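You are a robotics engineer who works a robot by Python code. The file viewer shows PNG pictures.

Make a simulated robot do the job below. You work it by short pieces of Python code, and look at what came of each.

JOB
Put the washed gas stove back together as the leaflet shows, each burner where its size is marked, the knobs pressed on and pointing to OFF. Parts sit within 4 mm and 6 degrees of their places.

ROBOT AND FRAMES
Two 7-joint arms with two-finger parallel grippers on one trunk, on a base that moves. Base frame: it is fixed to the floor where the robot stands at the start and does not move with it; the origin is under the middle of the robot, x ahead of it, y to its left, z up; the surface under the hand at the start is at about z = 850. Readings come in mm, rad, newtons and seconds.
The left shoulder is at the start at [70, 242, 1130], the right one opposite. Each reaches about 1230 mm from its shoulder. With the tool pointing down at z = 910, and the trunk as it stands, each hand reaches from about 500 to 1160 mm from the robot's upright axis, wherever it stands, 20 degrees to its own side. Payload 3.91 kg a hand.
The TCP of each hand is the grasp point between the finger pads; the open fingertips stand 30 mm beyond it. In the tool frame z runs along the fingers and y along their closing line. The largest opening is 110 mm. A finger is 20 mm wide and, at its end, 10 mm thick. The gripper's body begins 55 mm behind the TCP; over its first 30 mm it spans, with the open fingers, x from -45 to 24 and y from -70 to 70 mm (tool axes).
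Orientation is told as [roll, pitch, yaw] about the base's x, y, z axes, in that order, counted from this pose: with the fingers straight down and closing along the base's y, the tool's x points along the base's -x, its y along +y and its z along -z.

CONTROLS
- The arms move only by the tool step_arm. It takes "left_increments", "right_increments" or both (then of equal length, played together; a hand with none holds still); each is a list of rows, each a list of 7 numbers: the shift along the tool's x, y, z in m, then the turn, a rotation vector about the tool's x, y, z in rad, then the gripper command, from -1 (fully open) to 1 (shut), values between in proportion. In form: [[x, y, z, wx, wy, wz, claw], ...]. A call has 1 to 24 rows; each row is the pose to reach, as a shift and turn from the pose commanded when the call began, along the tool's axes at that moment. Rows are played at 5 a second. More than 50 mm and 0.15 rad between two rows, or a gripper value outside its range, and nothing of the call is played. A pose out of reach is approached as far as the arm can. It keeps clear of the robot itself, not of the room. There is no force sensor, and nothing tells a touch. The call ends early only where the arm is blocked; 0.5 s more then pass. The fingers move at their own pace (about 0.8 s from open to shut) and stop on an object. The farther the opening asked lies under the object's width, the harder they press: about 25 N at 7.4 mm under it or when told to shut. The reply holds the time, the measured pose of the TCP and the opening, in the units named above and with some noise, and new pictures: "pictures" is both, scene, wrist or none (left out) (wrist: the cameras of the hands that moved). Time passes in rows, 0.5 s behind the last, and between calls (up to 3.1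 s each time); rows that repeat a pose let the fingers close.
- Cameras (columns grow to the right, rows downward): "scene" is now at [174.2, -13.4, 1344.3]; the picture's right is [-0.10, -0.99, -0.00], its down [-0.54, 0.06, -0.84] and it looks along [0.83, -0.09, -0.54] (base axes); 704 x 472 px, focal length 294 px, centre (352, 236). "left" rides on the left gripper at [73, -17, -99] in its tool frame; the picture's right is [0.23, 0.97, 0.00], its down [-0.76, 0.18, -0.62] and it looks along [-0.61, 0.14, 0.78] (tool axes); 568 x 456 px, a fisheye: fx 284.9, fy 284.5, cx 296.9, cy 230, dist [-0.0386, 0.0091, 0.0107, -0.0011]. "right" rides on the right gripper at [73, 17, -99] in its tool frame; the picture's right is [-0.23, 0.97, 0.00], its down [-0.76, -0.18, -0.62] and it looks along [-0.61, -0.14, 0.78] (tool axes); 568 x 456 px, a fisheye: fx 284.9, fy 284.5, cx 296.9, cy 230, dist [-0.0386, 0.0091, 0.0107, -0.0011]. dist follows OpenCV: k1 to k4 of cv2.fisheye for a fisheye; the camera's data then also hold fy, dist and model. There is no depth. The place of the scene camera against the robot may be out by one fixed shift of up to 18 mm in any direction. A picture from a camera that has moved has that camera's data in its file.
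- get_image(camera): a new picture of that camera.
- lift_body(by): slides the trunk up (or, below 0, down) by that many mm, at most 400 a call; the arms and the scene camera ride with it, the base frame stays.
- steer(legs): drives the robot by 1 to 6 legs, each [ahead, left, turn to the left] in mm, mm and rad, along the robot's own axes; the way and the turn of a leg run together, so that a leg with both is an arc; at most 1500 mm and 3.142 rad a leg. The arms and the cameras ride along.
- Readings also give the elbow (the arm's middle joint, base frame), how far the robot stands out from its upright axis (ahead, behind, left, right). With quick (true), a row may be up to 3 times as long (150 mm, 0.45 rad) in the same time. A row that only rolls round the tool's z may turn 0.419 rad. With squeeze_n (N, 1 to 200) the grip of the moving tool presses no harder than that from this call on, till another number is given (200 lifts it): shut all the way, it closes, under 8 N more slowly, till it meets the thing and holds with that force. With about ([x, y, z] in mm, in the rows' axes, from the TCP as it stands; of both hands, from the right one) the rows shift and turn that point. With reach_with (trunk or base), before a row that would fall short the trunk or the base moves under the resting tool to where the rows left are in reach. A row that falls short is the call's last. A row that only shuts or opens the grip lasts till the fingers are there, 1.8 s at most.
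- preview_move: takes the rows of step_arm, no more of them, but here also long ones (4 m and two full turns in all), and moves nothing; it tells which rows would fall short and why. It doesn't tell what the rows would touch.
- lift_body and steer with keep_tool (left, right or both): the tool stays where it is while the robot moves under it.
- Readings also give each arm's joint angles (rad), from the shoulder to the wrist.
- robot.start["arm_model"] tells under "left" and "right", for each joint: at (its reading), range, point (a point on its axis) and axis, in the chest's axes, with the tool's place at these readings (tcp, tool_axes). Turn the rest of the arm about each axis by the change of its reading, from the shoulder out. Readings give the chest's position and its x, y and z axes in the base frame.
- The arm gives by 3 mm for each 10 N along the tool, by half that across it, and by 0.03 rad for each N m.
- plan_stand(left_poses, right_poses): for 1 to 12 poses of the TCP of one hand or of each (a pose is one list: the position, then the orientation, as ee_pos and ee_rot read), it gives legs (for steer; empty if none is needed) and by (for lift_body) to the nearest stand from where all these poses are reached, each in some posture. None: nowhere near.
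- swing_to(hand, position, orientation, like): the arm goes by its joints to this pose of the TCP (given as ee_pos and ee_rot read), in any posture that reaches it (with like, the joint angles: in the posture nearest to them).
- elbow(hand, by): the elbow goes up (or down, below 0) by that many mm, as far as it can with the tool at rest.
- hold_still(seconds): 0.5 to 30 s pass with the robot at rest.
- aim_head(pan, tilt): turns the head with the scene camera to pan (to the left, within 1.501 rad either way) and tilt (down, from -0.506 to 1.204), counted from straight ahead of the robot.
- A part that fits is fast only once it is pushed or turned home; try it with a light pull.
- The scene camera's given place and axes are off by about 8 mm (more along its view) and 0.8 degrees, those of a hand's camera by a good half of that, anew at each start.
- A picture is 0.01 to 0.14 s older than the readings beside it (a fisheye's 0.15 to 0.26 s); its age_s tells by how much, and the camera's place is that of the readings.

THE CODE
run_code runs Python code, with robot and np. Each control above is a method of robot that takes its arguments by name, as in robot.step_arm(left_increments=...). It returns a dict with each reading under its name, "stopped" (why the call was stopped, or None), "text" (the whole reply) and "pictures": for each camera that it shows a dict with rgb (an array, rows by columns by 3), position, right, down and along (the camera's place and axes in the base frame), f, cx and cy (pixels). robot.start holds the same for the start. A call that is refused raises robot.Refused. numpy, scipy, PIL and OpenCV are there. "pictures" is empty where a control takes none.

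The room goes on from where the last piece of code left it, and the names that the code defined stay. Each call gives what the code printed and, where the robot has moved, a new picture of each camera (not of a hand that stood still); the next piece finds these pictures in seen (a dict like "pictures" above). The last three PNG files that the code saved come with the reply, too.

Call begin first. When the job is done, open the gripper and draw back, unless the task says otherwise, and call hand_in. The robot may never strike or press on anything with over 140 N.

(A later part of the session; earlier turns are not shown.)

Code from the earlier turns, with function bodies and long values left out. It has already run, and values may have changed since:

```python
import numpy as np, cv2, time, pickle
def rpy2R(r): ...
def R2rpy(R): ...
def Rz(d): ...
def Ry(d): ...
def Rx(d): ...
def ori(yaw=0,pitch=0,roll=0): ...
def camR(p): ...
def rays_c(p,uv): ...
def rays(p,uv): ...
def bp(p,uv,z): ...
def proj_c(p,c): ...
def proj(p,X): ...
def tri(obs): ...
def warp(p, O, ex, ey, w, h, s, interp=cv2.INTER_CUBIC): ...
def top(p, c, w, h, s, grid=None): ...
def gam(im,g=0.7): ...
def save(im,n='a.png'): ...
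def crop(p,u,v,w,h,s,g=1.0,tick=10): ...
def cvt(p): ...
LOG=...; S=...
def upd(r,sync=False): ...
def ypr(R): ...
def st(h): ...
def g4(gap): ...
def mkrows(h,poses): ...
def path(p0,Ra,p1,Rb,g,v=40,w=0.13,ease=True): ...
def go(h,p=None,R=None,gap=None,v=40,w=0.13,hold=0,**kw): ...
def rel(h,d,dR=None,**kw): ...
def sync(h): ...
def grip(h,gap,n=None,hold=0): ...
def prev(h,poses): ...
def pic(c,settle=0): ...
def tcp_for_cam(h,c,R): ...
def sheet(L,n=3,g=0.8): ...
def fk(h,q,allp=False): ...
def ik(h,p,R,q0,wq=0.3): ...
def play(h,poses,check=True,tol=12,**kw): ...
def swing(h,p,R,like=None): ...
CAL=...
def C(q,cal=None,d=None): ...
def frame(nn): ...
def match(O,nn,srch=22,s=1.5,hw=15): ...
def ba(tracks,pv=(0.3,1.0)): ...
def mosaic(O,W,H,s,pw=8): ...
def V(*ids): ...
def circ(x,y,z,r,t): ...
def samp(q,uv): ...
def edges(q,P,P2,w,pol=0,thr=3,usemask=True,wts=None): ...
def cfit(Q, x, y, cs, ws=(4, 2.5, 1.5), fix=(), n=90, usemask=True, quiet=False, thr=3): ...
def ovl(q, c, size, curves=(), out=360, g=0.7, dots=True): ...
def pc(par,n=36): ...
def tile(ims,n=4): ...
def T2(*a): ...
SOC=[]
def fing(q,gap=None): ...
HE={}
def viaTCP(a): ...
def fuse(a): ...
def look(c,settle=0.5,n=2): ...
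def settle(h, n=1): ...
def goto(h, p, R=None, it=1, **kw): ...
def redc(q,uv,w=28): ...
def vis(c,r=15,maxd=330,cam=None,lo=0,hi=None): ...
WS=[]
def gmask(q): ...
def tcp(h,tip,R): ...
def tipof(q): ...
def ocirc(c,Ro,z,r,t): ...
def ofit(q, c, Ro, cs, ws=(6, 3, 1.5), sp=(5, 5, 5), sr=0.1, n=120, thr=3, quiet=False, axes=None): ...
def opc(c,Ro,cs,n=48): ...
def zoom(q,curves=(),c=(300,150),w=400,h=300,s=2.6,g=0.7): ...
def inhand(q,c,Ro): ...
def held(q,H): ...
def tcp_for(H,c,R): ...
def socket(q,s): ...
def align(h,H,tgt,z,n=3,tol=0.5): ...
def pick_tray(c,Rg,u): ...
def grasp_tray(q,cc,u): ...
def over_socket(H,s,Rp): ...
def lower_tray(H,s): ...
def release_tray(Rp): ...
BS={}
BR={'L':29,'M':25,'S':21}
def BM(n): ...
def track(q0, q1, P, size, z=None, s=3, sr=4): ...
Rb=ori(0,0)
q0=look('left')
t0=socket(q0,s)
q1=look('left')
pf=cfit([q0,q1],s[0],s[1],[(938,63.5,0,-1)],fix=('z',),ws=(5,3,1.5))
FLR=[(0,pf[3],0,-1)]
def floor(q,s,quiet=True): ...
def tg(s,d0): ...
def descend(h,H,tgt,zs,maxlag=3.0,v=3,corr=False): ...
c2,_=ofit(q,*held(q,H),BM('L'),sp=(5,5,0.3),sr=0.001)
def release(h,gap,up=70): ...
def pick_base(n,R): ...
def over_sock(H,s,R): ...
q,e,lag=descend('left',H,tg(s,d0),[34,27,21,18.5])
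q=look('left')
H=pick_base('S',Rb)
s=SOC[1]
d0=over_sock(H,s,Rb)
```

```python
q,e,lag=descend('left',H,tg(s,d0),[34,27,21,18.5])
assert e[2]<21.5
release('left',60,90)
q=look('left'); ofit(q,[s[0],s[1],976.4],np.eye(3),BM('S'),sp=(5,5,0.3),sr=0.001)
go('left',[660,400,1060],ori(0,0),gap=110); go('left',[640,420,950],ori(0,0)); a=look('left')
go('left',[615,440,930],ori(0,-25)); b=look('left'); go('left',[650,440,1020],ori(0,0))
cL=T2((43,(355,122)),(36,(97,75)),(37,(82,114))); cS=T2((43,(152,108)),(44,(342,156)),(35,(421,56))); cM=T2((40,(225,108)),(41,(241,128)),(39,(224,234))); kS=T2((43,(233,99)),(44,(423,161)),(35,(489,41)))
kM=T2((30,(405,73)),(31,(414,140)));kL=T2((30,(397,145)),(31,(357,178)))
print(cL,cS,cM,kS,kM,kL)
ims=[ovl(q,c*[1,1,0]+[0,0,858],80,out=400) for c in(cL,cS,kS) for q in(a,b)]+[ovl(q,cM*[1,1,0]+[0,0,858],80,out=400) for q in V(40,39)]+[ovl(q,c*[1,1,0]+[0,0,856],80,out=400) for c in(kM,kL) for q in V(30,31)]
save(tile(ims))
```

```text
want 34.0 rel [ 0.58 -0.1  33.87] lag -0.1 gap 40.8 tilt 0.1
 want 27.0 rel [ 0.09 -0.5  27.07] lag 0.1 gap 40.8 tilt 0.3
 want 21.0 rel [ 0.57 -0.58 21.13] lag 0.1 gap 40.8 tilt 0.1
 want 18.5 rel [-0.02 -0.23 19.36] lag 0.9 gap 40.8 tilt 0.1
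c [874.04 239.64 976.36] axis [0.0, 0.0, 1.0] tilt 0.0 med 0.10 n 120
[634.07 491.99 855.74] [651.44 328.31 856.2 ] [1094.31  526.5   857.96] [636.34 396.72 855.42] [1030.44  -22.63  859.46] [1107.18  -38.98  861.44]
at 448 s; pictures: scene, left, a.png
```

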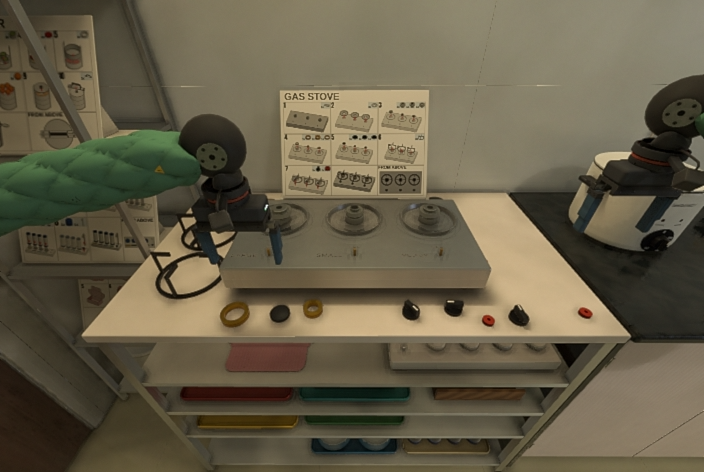

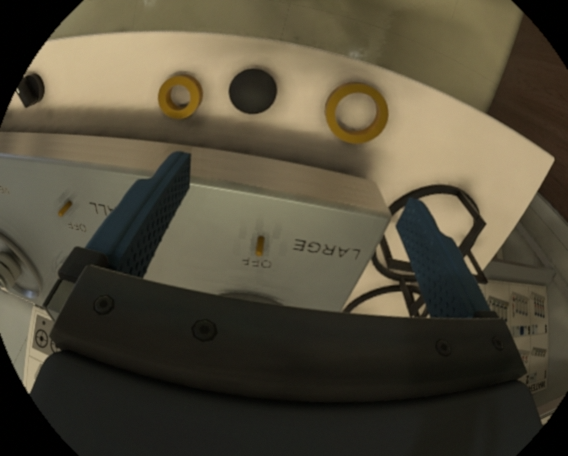

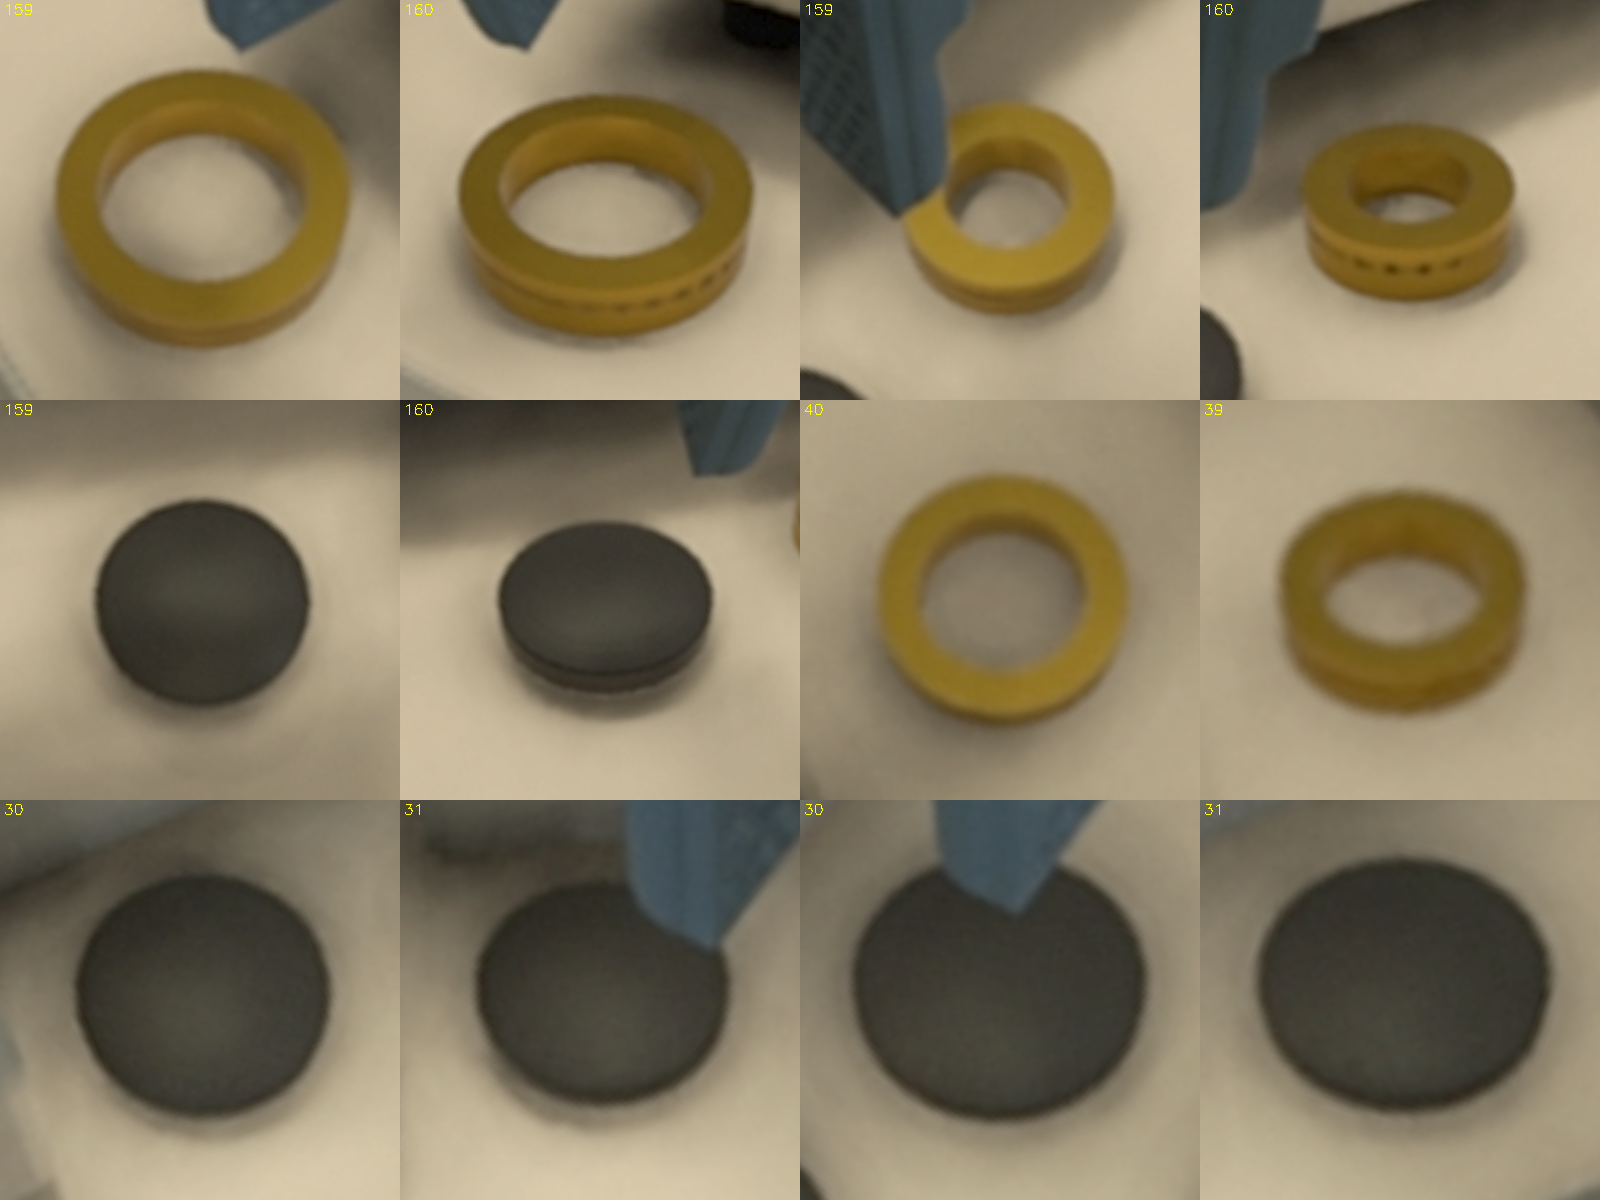

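```python
YEL=(1,0.6,-1.6)
CRN={}
for n,c,Q in(('L',cL,[a,b]+V(43,36,37)),('S',cS,[b]+V(43,44,35)),('M',cM,V(40,41,39,3,4,5))):
    r=BR[n]; CRN[n]=cfit(Q,c[0],c[1],[(864.5,r,-1,-1,YEL),(852,r,1,-1,YEL),(864.5,r-8.5,1,1,YEL),(852,r-8.5,-1,1,YEL)])
CAP={}
for n,c,Q in(('S',kS,[a,b]+V(43,44,35)),('M',kM,V(30,31)),('L',kL,V(30,31,12,13,14,25,24))):
    r=BR[n]; CAP[n]=cfit(Q,c[0],c[1],[(860,r,-1,1),(856,r,1,1)])
ims=[ovl(b,[*CRN['L'][:2],858],70,pc(CRN['L']),out=500),ovl(b,[*CRN['S'][:2],858],70,pc(CRN['S']),out=500),ovl(b,[*CAP['S'][:2],858],70,pc(CAP['S']),out=500)]
save(tile(ims,3))
pickle.dump(dict(CAL=CAL,HE=HE,SOC=SOC,CRN=CRN,CAP=CAP,WS=WS),open('state.pkl','wb'))
```

```text
xy [634.39 491.24] z,r [[863.01, 28.58], [849.4, 27.38], [862.58, 20.47], [851.73, 20.86]] med 0.41 n 847
xy [650.05 327.85] z,r [[863.16, 20.61], [846.41, 15.36], [862.8, 12.42], [851.83, 12.69]] med 0.36 n 640
xy [1094.68  525.93] z,r [[859.25, 24.98], [849.63, 22.35], [860.81, 16.26], [851.89, 17.28]] med 0.29 n 1026
xy [636.17 396.08] z,r [[860.81, 21.06], [855.12, 21.3]] med 0.26 n 426
xy [1030.78  -23.38] z,r [[863.32, 25.1], [858.26, 24.8]] med 0.08 n 153
xy [1109.09  -37.21] z,r [[861.63, 29.17], [855.74, 28.89]] med 0.17 n 571
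at 448 s; pictures: a.png
```

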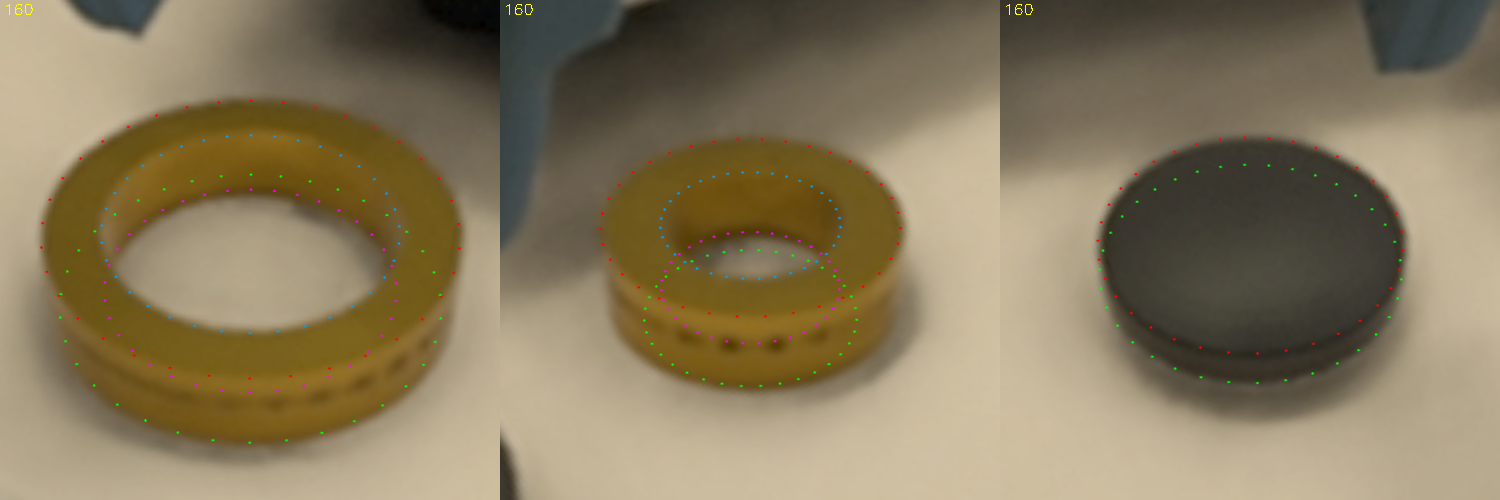

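```python
def CM(n):
    r=BR[n]; return [(0,r-0.1,-1,-1,YEL),(-11.7,r-0.3,1,-1,YEL),(0,r-8.4,1,1,YEL),(-11.7,r-8.3,-1,1,YEL)]
I3=np.eye(3)
def flat(q,c,z,M,**k): return ofit(q,[c[0],c[1],z],I3,M,sp=(5,5,0.3),sr=0.001,**k)[0]
def pick_round(h,c,ztop,M,R,gap,ztip,yoff=0.8,zhigh=1050,lift=160,first=True):
    if first: go(h,[c[0],c[1],zhigh],R,gap=gap)
    go(h,[c[0],c[1],955],R,v=25)
    q=look(h); cc=flat(q,c,ztop,M); assert np.linalg.norm(cc[:2]-c[:2])<3.5
    rel(h,np.array([cc[0],cc[1],ztop+10])-tipof(q),v=15)
    q=look(h); cc=flat(q,cc,ztop,M)
    rel(h,np.array([cc[0],cc[1],ztip])-R[:,1]*yoff-tipof(q),v=6)
    grip(h,0,hold=3)
    q=look(h); c2=flat(q,cc,ztop,M); H=inhand(q,c2,I3); print('gap',q['gap'],H[0],'tip z',tipof(q)[2].round(1))
    rel(h,[0,0,20],v=6); rel(h,[0,0,lift-20],v=30)
    q=look(h); c3,R3=ofit(q,*held(q,H),M,sp=(2,2,0.5),sr=0.02,ws=(3,1.5)); print('gap',q['gap'],inhand(q,c3,R3)[0])
    return H,zoom(q,opc(c3,R3,M),c=(300,170),w=180,h=160,s=4)
ZB=976.4
def over_base(h,H,s,R,zrel,off=42,find=None):
    u=-R[:,0]
    go(h,tcp_for(H,[s[0]+off*u[0],s[1]+off*u[1],1045],R),R,v=30)
    go(h,tcp_for(H,[s[0]+off*u[0],s[1]+off*u[1],ZB+zrel+3],R),R,v=12)
    q0=look(h); t0=flat(q0,s,ZB,BM('L')) if find is None else find(q0); d0=t0-floor(q0,s,False); c,_=held(q0,H); print('d0',d0)
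    rel(h,np.r_[(t0-c)[:2],0],v=12)
    tgt=lambda q:np.r_[(floor(q,s)+d0)[:2],ZB]
    q,c,Ro,t_=align(h,H,tgt,zrel,n=5,tol=0.45); st(h)
    return tgt,q,c,t_
n='L'; s=SOC[0]
H,i1=pick_round('left',CRN[n],863.5,CM(n),Rb,2*BR[n]+16,854.5)
tgt,q,c,t_=over_base('left',H,s,Rb,15,off=45)
print('direct',flat(q,s,ZB,BM('L'))-c)
save(tile([i1,zoom(q,opc(c,I3,CM(n))+opc(t_,I3,[(0,7.8),(0,19.7)]),c=(300,170),w=180,h=160,s=4)],2))
```

```text
c [634.87 490.91 863.4 ] axis [-0.0, 0.0, 1.0] tilt 0.0 med 0.20 n 212
c [634.38 492.35 863.26] axis [0.0, 0.0, 1.0] tilt 0.0 med 0.26 n 220
c [634.26 491.95 863.5 ] axis [0.0, 0.0, 1.0] tilt 0.0 med 0.31 n 198
gap 57.4 [-1.11  1.01 20.59] tip z 855.5
c [ 635.81  492.04 1023.04] axis [0.008, 0.003, 1.0] tilt 0.5 med 0.32 n 178
gap 57.4 [-0.85  0.92 20.22]
c [873.87 429.95 976.54] axis [-0.0, -0.0, 1.0] tilt 0.0 med 0.11 n 120
c [874.34 429.73 938.07] axis [0.0, -0.0, 1.0] tilt 0.0 med 0.19 n 120
d0 [-0.48  0.22 38.47]
 align e [-0.81 -0.26 -3.62] tilt 0.1
 align e [ 0.12  0.71 -0.11] tilt 0.1
 align e [ 0.07 -0.47  1.65] tilt 0.0
 align e [-0.14  0.55 -1.06] tilt 0.0
 align e [-0.42 -0.5  -0.59] tilt 0.1
left p [ 873.3  429.7 1013.4] ypr [-0.   0.   0.1] gap 57.4 p-cmd [2.3 1.2 1.6] rot-cmd [ 0.1 -0.  -0. ] q [ 1.45  0.76 -1.31  1.75 -1.63  1.76 -2.17] elb [ 555.  817. 1118.] t 471.8
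c [873.95 429.87 976.46] axis [-0.0, 0.0, 1.0] tilt 0.0 med 0.07 n 120
direct [  0.19  -0.62 -15.54]
at 472 s; pictures: scene, left, a.png
```

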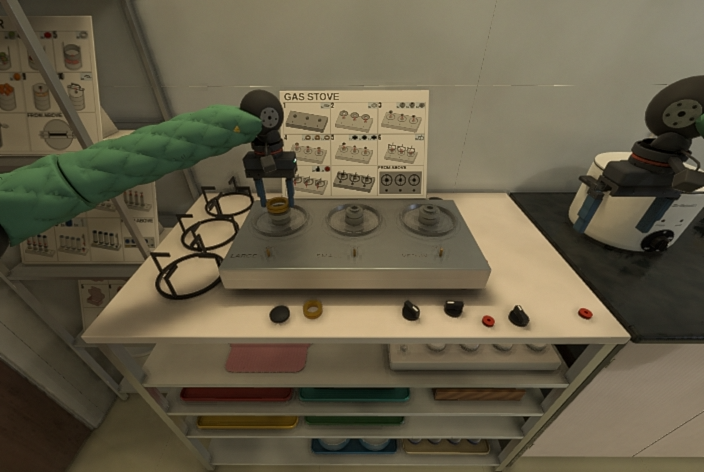

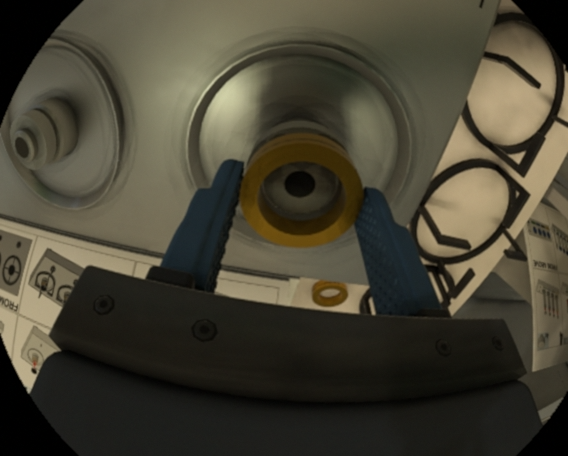

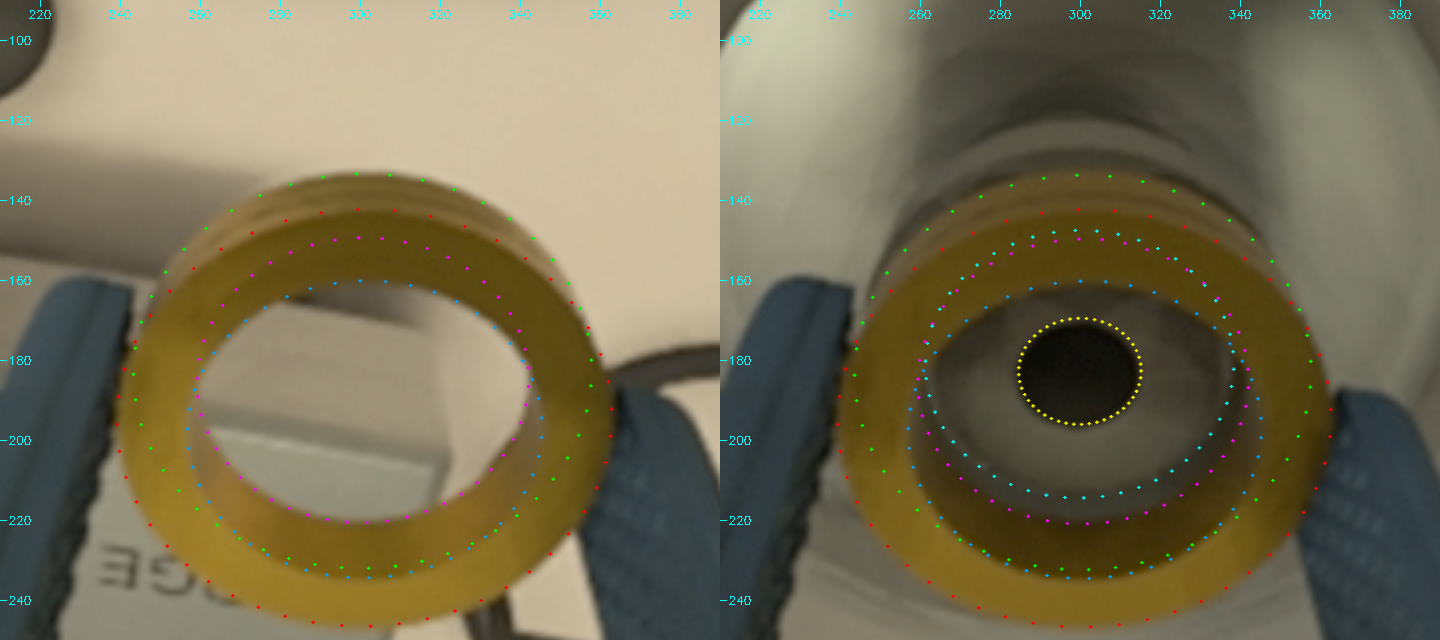

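```python
def align(h,H,tgt,z,n=4,tol=0.45):
    for i in range(n):
        q=look(h); c,Ro=held(q,H); t=tgt(q); e=np.r_[t[:2]-c[:2],z-(c[2]-t[2])]
        print(' align e',e.round(2),'tilt %.1f'%np.degrees(np.arccos(Ro[2,2])))
        if np.linalg.norm(e[:2])<tol and abs(e[2])<1.5: break
        if i<n-1: rel(h,e*np.where(np.abs(e)<1.2,0.55,1),v=8)
    return q,c,Ro,t
tgt=lambda q:flat(q,s,ZB,BM('L'),quiet=True)
rel('left',[0.1,-0.35,0])
q,e,lag=descend('left',H,tgt,[10,6.5,3.5])
c3,R3=ofit(q,*held(q,H),CM(n),sp=(2,2,2),sr=0.03,ws=(3,1.5)); print(inhand(q,c3,R3)[0],H[0])
```

```text
want 10.0 rel [-0.09  0.02  8.94] lag -1.1 gap 57.4 tilt 0.0
 want 6.5 rel [0.44 0.23 5.73] lag -0.8 gap 57.4 tilt 0.0
 want 3.5 rel [-0.43  0.1   5.88] lag 2.4 gap 57.4 tilt 0.1
c [873.01 429.31 983.1 ] axis [0.006, 0.005, 1.0] tilt 0.4 med 0.19 n 164
[-1.    1.04 19.8 ] [-1.11  1.01 20.59]
at 477 s; pictures: scene, left
```

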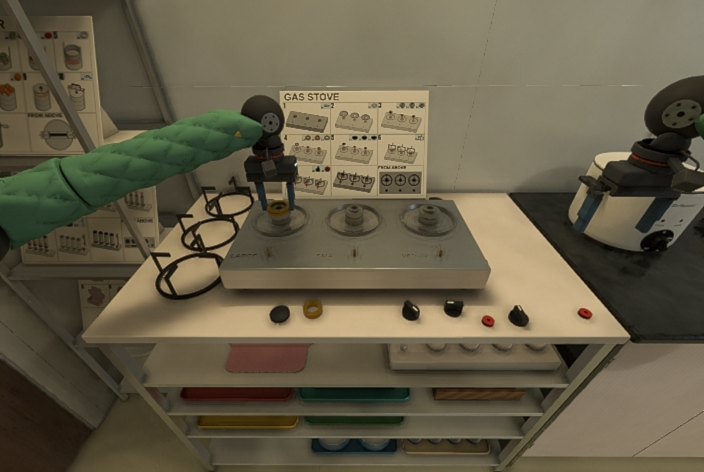

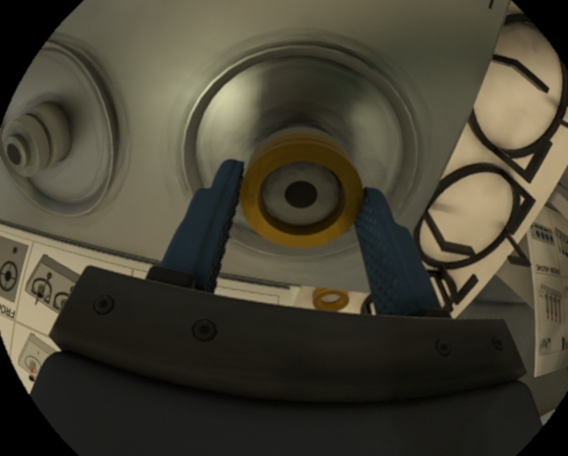

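```python
release('left',74,80)
q=look('left'); ofit(q,[s[0],s[1],982.3],I3,CM('L'),sp=(3,3,3),sr=0.03)
ims=[gam(top(C(LOG[42]),[740,440,936],240,160,3,20)),gam(top(C(LOG[32]),[740,20,936],240,160,3,20)),gam(top(C(LOG[41]),[1060,530,936],240,160,3,20)),gam(top(C(LOG[30]),[1040,-30,936],240,160,3,20))]
save(tile(ims,2))
```

```text
c [872.81 429.12 990.92] axis [-0.068, -0.025, 0.997] tilt 4.2 med 0.19 n 180
at 481 s; pictures: scene, left, a.png
```

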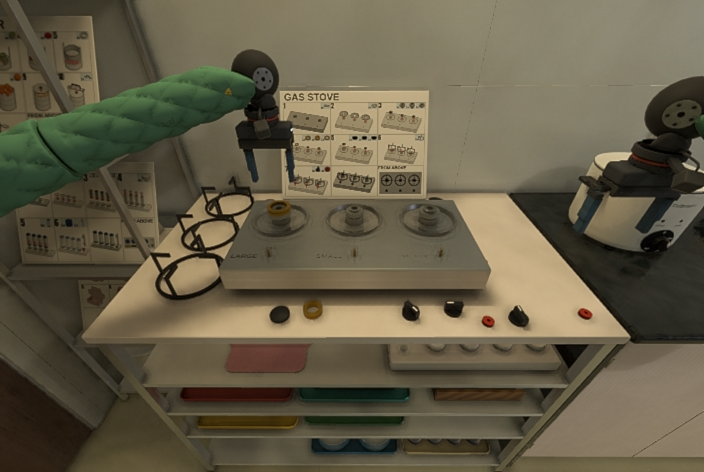

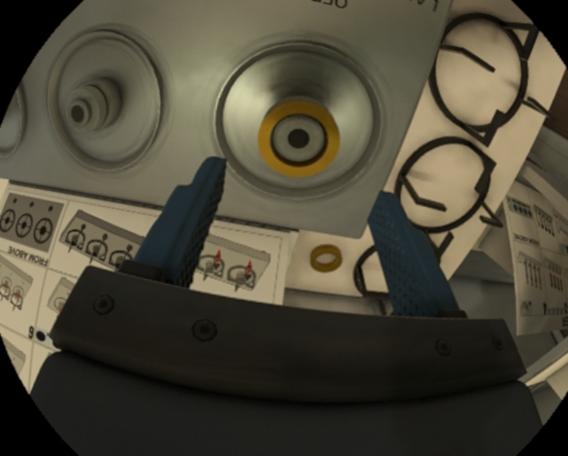

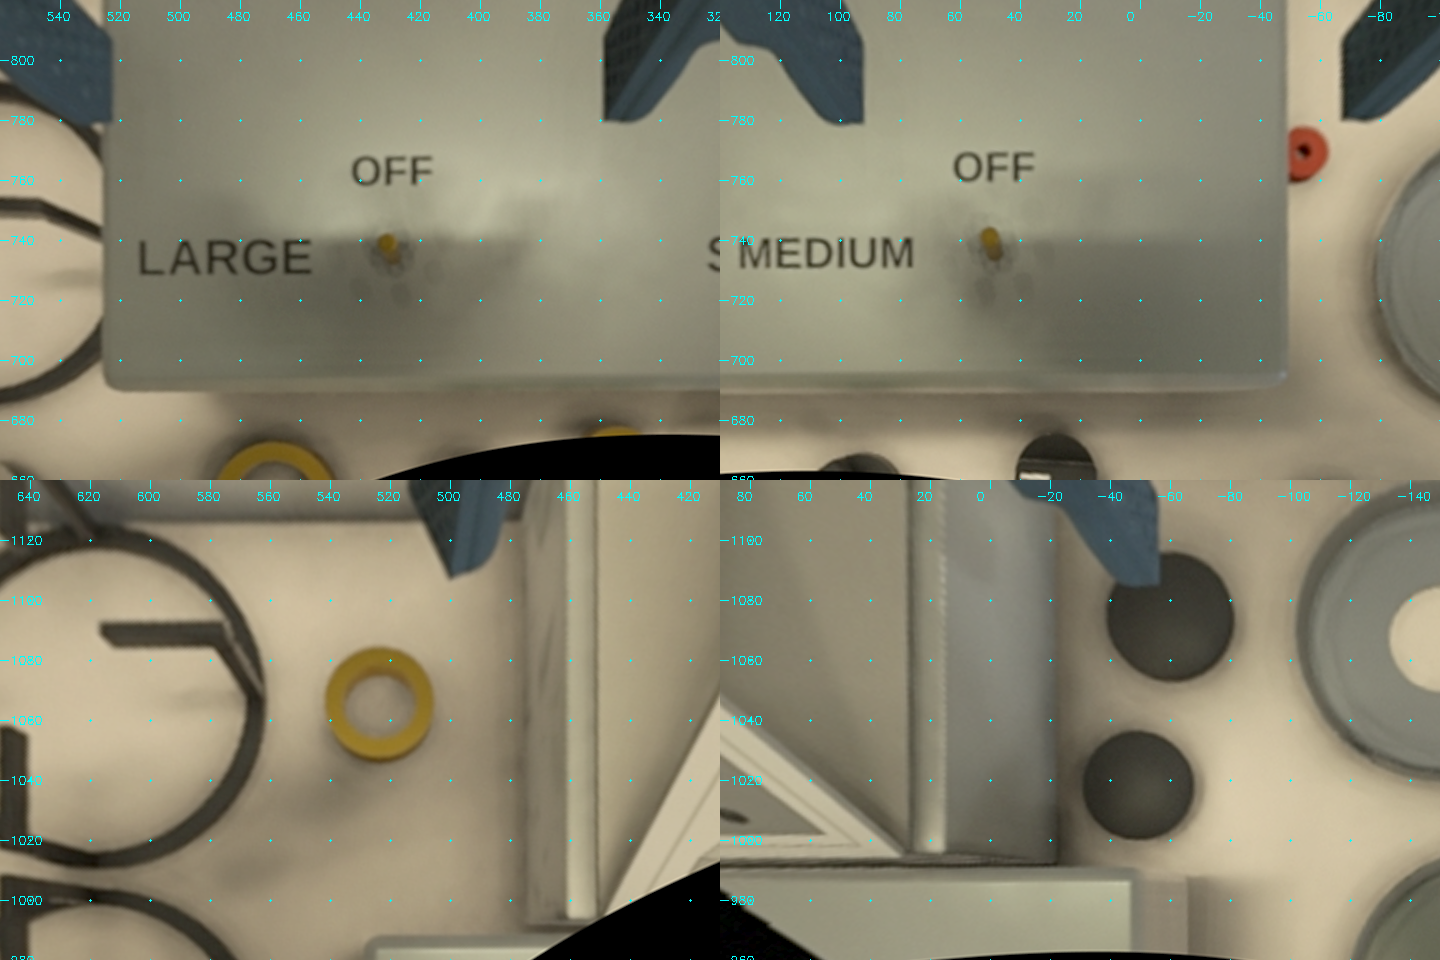

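```python
n='S'; s=SOC[1]; Rs=ori(0,-10)
H,i1=pick_round('left',CRN[n][:2]-[0,0],863.5,CM(n),Rs,2*BR[n]+14,855.0,lift=170)
tgt,q,c,t_=over_base('left',H,s,Rs,15,off=40)
print('direct',flat(q,s,ZB,BM('L'))-c)
save(tile([i1,zoom(q,opc(c,I3,CM(n))+opc(t_,I3,[(0,7.8),(0,11.7)]),c=(300,170),w=180,h=160,s=4)],2))
```

```text
c [649.43 328.37 863.45] axis [0.0, 0.0, 1.0] tilt 0.0 med 0.16 n 215
c [648.67 327.79 863.57] axis [0.0, 0.0, 1.0] tilt 0.0 med 0.24 n 220
c [650.47 328.83 863.83] axis [0.0, 0.0, 1.0] tilt 0.0 med 0.32 n 193
gap 41.3 [-1.68  0.94 19.68] tip z 854.8
c [ 649.39  327.78 1034.11] axis [0.008, 0.003, 1.0] tilt 0.5 med 0.22 n 192
gap 41.3 [-1.45  1.02 19.02]
c [874.   239.48 976.64] axis [-0.0, -0.0, 1.0] tilt 0.0 med 0.22 n 120
c [875.09 240.77 938.51] axis [-0.0, -0.0, 1.0] tilt 0.0 med 0.15 n 120
d0 [-1.09 -1.29 38.13]
 align e [-0.89  0.18 -3.08] tilt 0.2
 align e [-1.    0.22 -0.04] tilt 0.3
 align e [-0.16  0.18 -0.37] tilt 0.3
left p [ 869.4  238.7 1010.9] ypr [ -0.2 -10.   -0.1] gap 41.3 p-cmd [1.7 0.8 0.5] rot-cmd [-0.1 -0.  -0.2] q [ 1.53  0.51 -1.42  1.75 -1.75  1.64 -1.92] elb [ 629.  698. 1140.] t 505.7
c [874.29 239.32 976.42] axis [0.0, 0.0, 1.0] tilt 0.0 med 0.15 n 51
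direct [ -0.27  -0.09 -15.35]
at 506 s; pictures: scene, left, a.png
```

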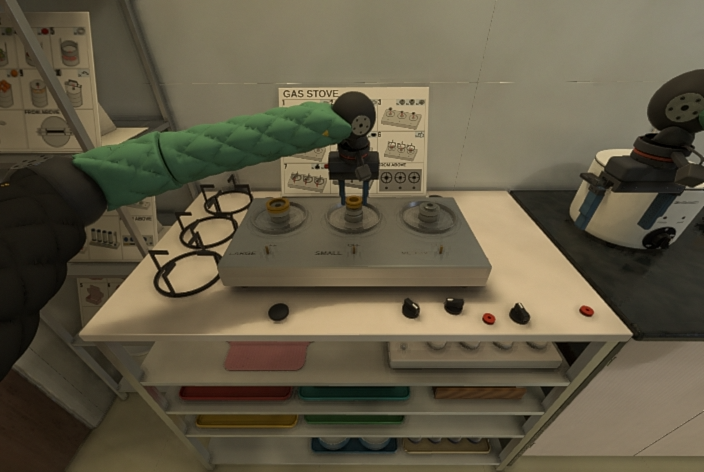

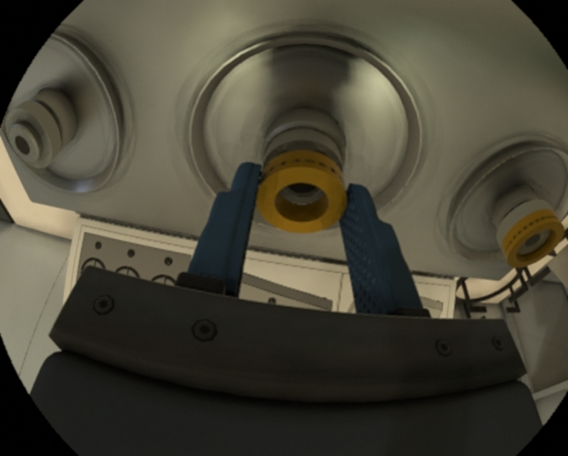

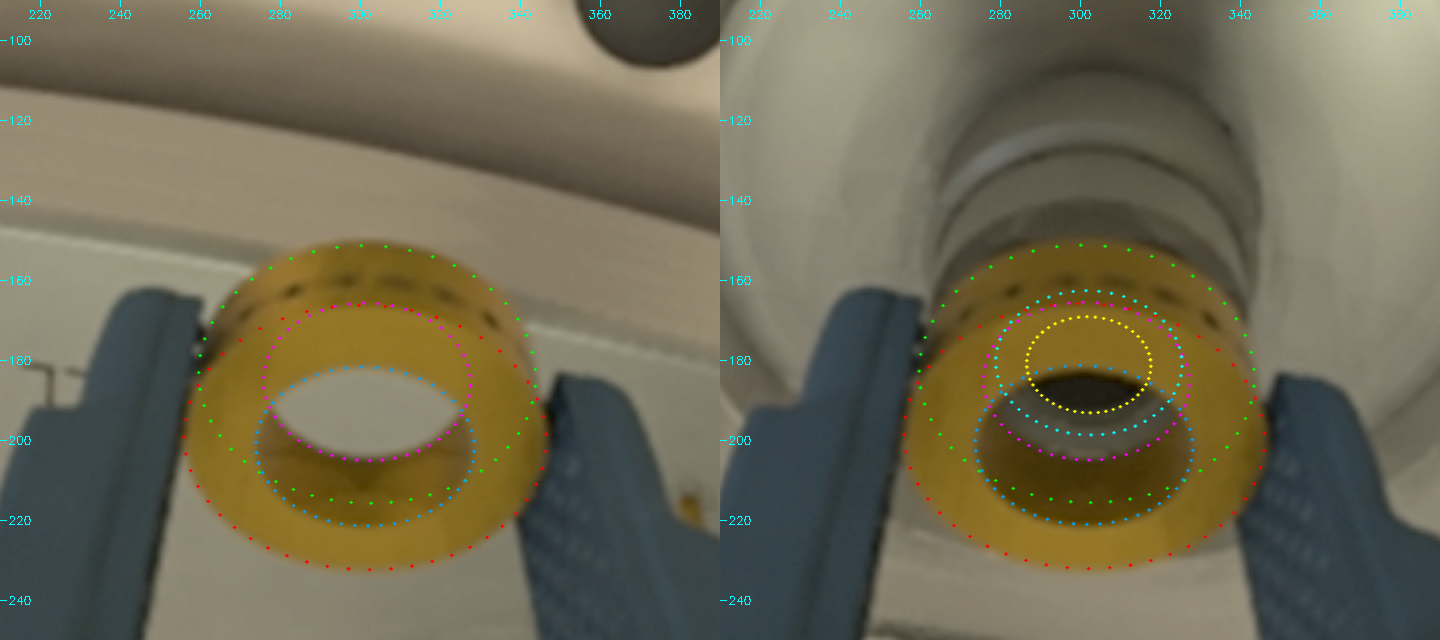

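```python
q,e,lag=descend('left',H,tgt,[10,6.5,3.8])
assert e[2]<7.5
release('left',58,90)
go('left',[700,520,1200],ori(0,-20),gap=64); st('left')
q0=S['left']['q'].copy(); q1=q0.copy(); q1[4]+=np.pi; q1[5]*=-1; q1[6]+=np.pi
print(q1, fk('left',q1)[0], ypr(fk('left',q1)[1]))
for t in np.linspace(0,1,9):
    p_,R_=fk('left',q0*(1-t)+q1*t); print(p_,R_[:,2])
```

```text
want 10.0 rel [ 0.13 -0.14 10.62] lag 0.6 gap 41.3 tilt 0.3
 want 6.5 rel [ 0.01 -0.48  6.27] lag -0.2 gap 41.3 tilt 0.2
 want 3.8 rel [ 0.07 -0.53  5.96] lag 2.2 gap 41.3 tilt 0.2
left p [ 703.3  520.8 1201.5] ypr [ -0.  -19.8  -0.3] gap 64.3 p-cmd [3.3 0.8 1.5] rot-cmd [-0.3  0.2 -0.2] q [ 1.68  1.1  -1.19  2.19 -1.56  1.77 -2.07] elb [ 410.  935. 1199.] t 517.0
[ 1.68  1.1  -1.19  2.19  1.58 -1.77  1.08] [ 692.22  522.02 1205.5 ] [  0.08 -20.28  -0.25]
[ 692.24  521.97 1205.53] [ 0.35 -0.   -0.94]
[ 657.9   419.43 1227.42] [ 0.17 -0.54 -0.82]
[ 629.47  351.11 1302.21] [ 0.02 -0.9  -0.43]
[ 641.1   333.49 1393.42] [ 0.08 -1.    0.05]
[ 696.59  359.04 1450.13] [ 0.37 -0.86  0.35]
[ 765.15  405.09 1438.89] [ 0.73 -0.62  0.29]
[ 801.09  450.18 1365.11] [ 0.92 -0.38 -0.1 ]
[ 774.41  486.71 1270.11] [ 0.78 -0.19 -0.6 ]
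[ 692.22  522.02 1205.5 ] [ 0.35 -0.   -0.94]
at 517 s; pictures: scene, left
```

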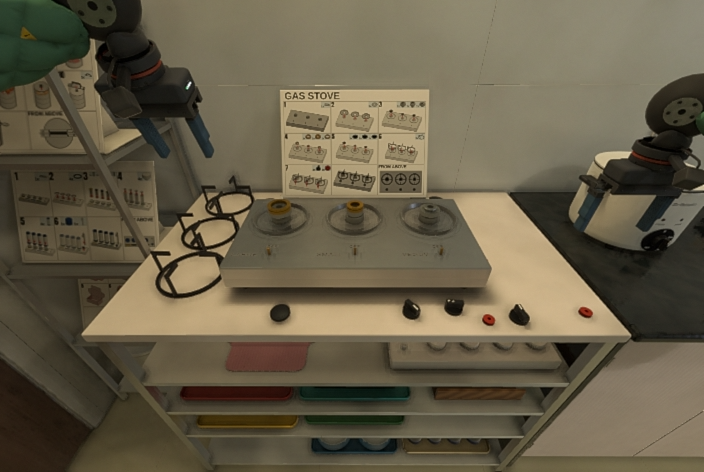

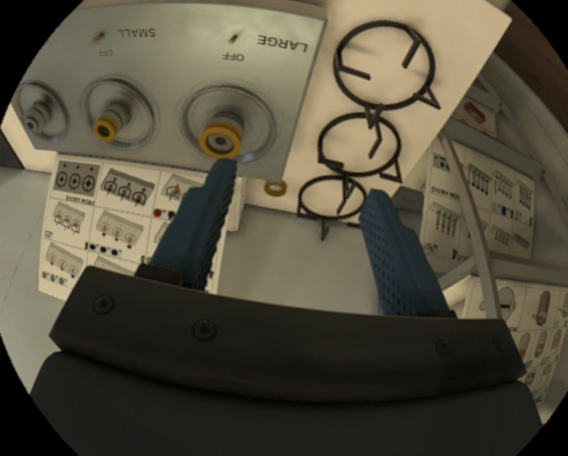

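```python
try: swing('left',[700,520,1200],ori(0,-20),like=q1)
except robot.Refused as ex_: print('refused',ex_)
# supports
print(T2((40,(323,151)),(41,(315,209)),(39,(311,262))))
print('top of near arm tip',T2((40,(376,124)),(41,(365,203)),(39,(332,238))))
ims=[ovl(q,[1095,645,890],220,out=530) for q in V(39,40,41)]+[ovl(q,[760,640,890],220,out=530) for q in V(36,38,11)]
save(tile(ims,3))
```

```text
left p [ 699.8  520.2 1200.6] ypr [ -0.  -19.8  -0.3] gap 64.3 p-cmd [0. 0. 0.] rot-cmd [0. 0. 0.] q [ 1.78  1.11 -1.29  2.19  1.61 -1.72  1.07] elb [ 402.  937. 1216.] t 523.1
[1104.1   630.51  906.83]
top of near arm tip [1062.27  658.37  920.25]
at 523 s; pictures: scene, a.png
```

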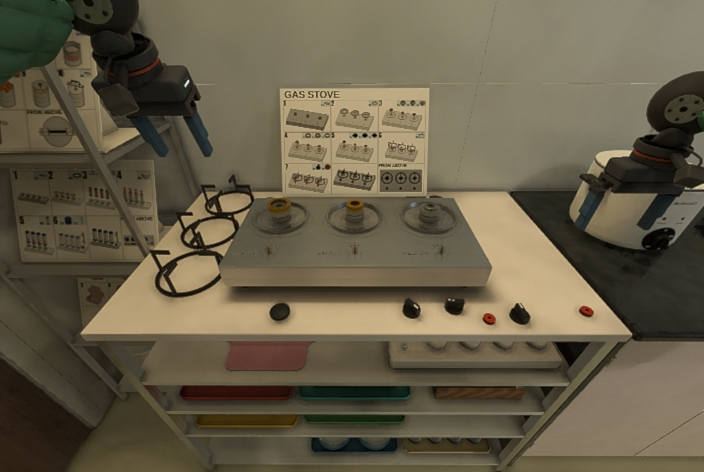

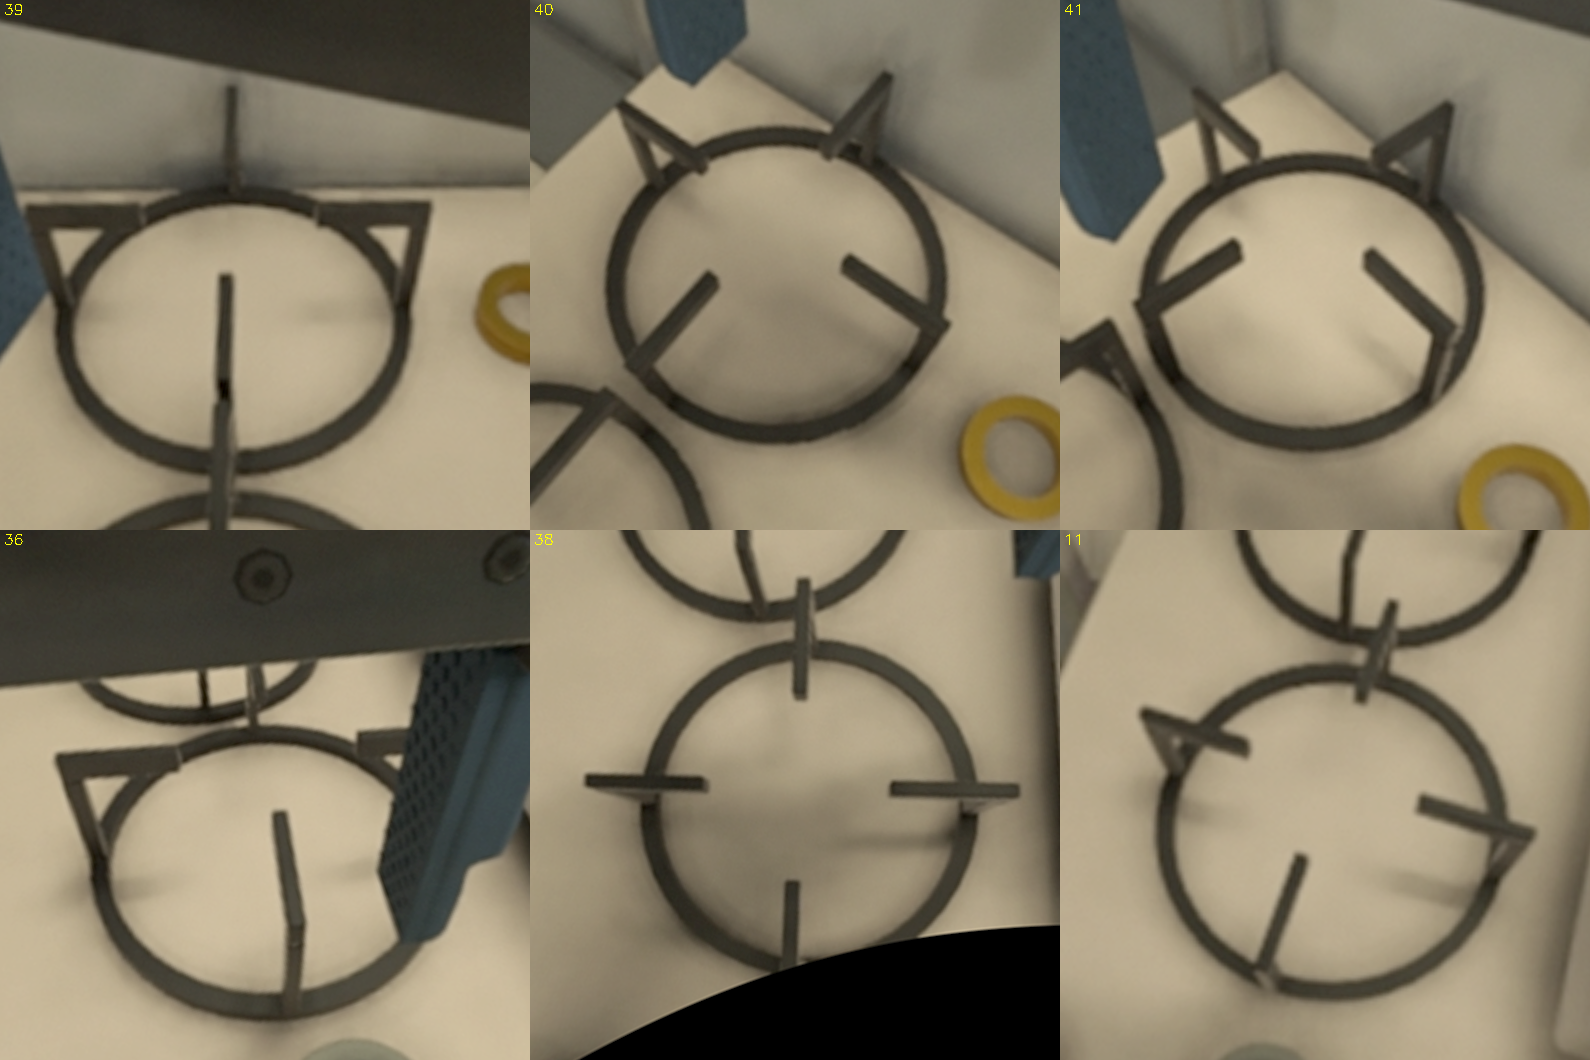

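```python
n='M'; Rm_=ori(-90,-6); c=CRN[n]
go('left',[850,570,1100],ori(-45,-6),gap=64)
go('left',[1085,560,1060],Rm_); st('left')
go('left',[c[0],c[1]+8,975],Rm_,v=20); st('left')
q=look('left'); cc=flat(q,c,863.5,CM(n))
```

```text
left p [1086.5  561.3 1060.8] ypr [-89.8  -6.   -0.2] gap 64.3 p-cmd [1.5 1.3 0.8] rot-cmd [0.  0.2 0.2] q [ 1.58  0.59 -1.33  1.    1.54 -1.72 -1.15] elb [ 608.  740. 1164.] t 527.8
left p [1095.5  536.   975.5] ypr [-89.6  -5.7   0.1] gap 64.3 p-cmd [0.8 2.1 0.5] rot-cmd [ 0.3 -0.1  0.4] q [ 1.49  0.56 -1.33  0.99  1.49 -1.64 -1.14] elb [ 616.  724. 1117.] t 529.6
c [1095.08  526.31  863.27] axis [0.0, -0.0, 1.0] tilt 0.0 med 0.23 n 211
at 530 s; pictures: scene, left
```

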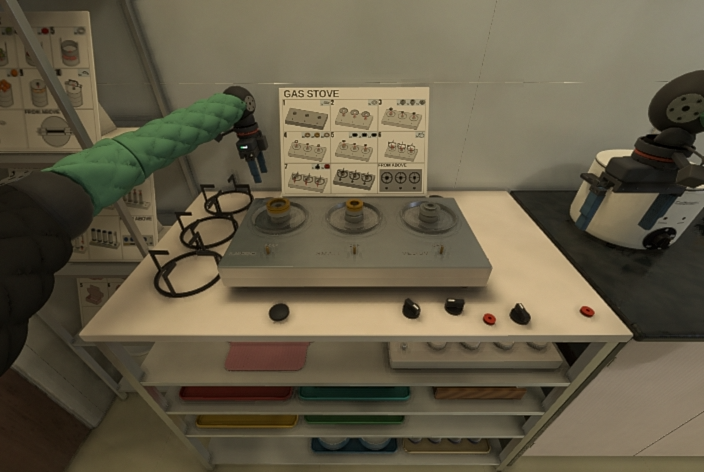

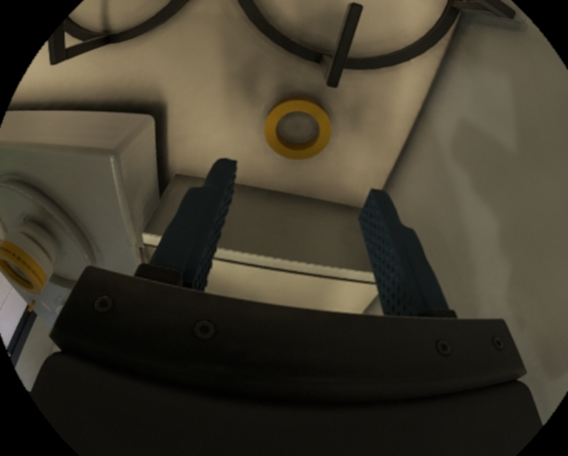

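```python
H,i1=pick_round('left',cc[:2],863.5,CM(n),Rm_,64,855.0,lift=190,first=False)
go('left',[840,530,1075],Rm_,v=30); s=SOC[2]; Rq=ori(0,-6)
go('left',[820,250,1080],Rq,v=30)
tgt,q,c,t_=over_base('left',H,s,Rq,15,off=42)
print('direct',flat(q,s,ZB,BM('L'))-c)
save(tile([i1,zoom(q,opc(c,I3,CM(n))+opc(t_,I3,[(0,7.8),(0,15.7)]),c=(300,170),w=180,h=160,s=4)],2))
```

```text
c [1095.64  525.99  863.33] axis [0.0, -0.0, 1.0] tilt 0.0 med 0.24 n 214
c [1094.62  525.64  863.55] axis [0.0, -0.0, 1.0] tilt 0.0 med 0.31 n 222
c [1095.24  524.7   863.69] axis [-0.0, -0.0, 1.0] tilt 0.0 med 0.35 n 197
gap 49.2 [-0.69  0.93 19.96] tip z 855.0
c [1094.54  525.21 1055.05] axis [0.001, -0.011, 1.0] tilt 0.6 med 0.28 n 195
gap 49.2 [-0.63  0.94 19.14]
c [875.02  49.69 976.53] axis [-0.0, -0.0, 1.0] tilt 0.0 med 0.09 n 120
c [875.4   50.07 937.77] axis [0.0, 0.0, 1.0] tilt 0.0 med 0.13 n 114
d0 [-0.37 -0.38 38.76]
 align e [ 0.13  0.   -0.3 ] tilt 0.5
left p [ 871.9   48.  1011.8] ypr [ 0.2 -6.2  0.2] gap 49.2 p-cmd [ 2.4  1.  -2.4] rot-cmd [ 0.2 -0.2  0.3] q [ 1.61  0.17 -1.51  1.49  1.49 -1.61  1.31] elb [ 680.  526. 1174.] t 553.3
c [875.64  48.8  976.44] axis [0.0, 0.0, 1.0] tilt 0.0 med 0.12 n 115
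direct [  0.94  -0.01 -15.26]
at 553 s; pictures: scene, left, a.png
```

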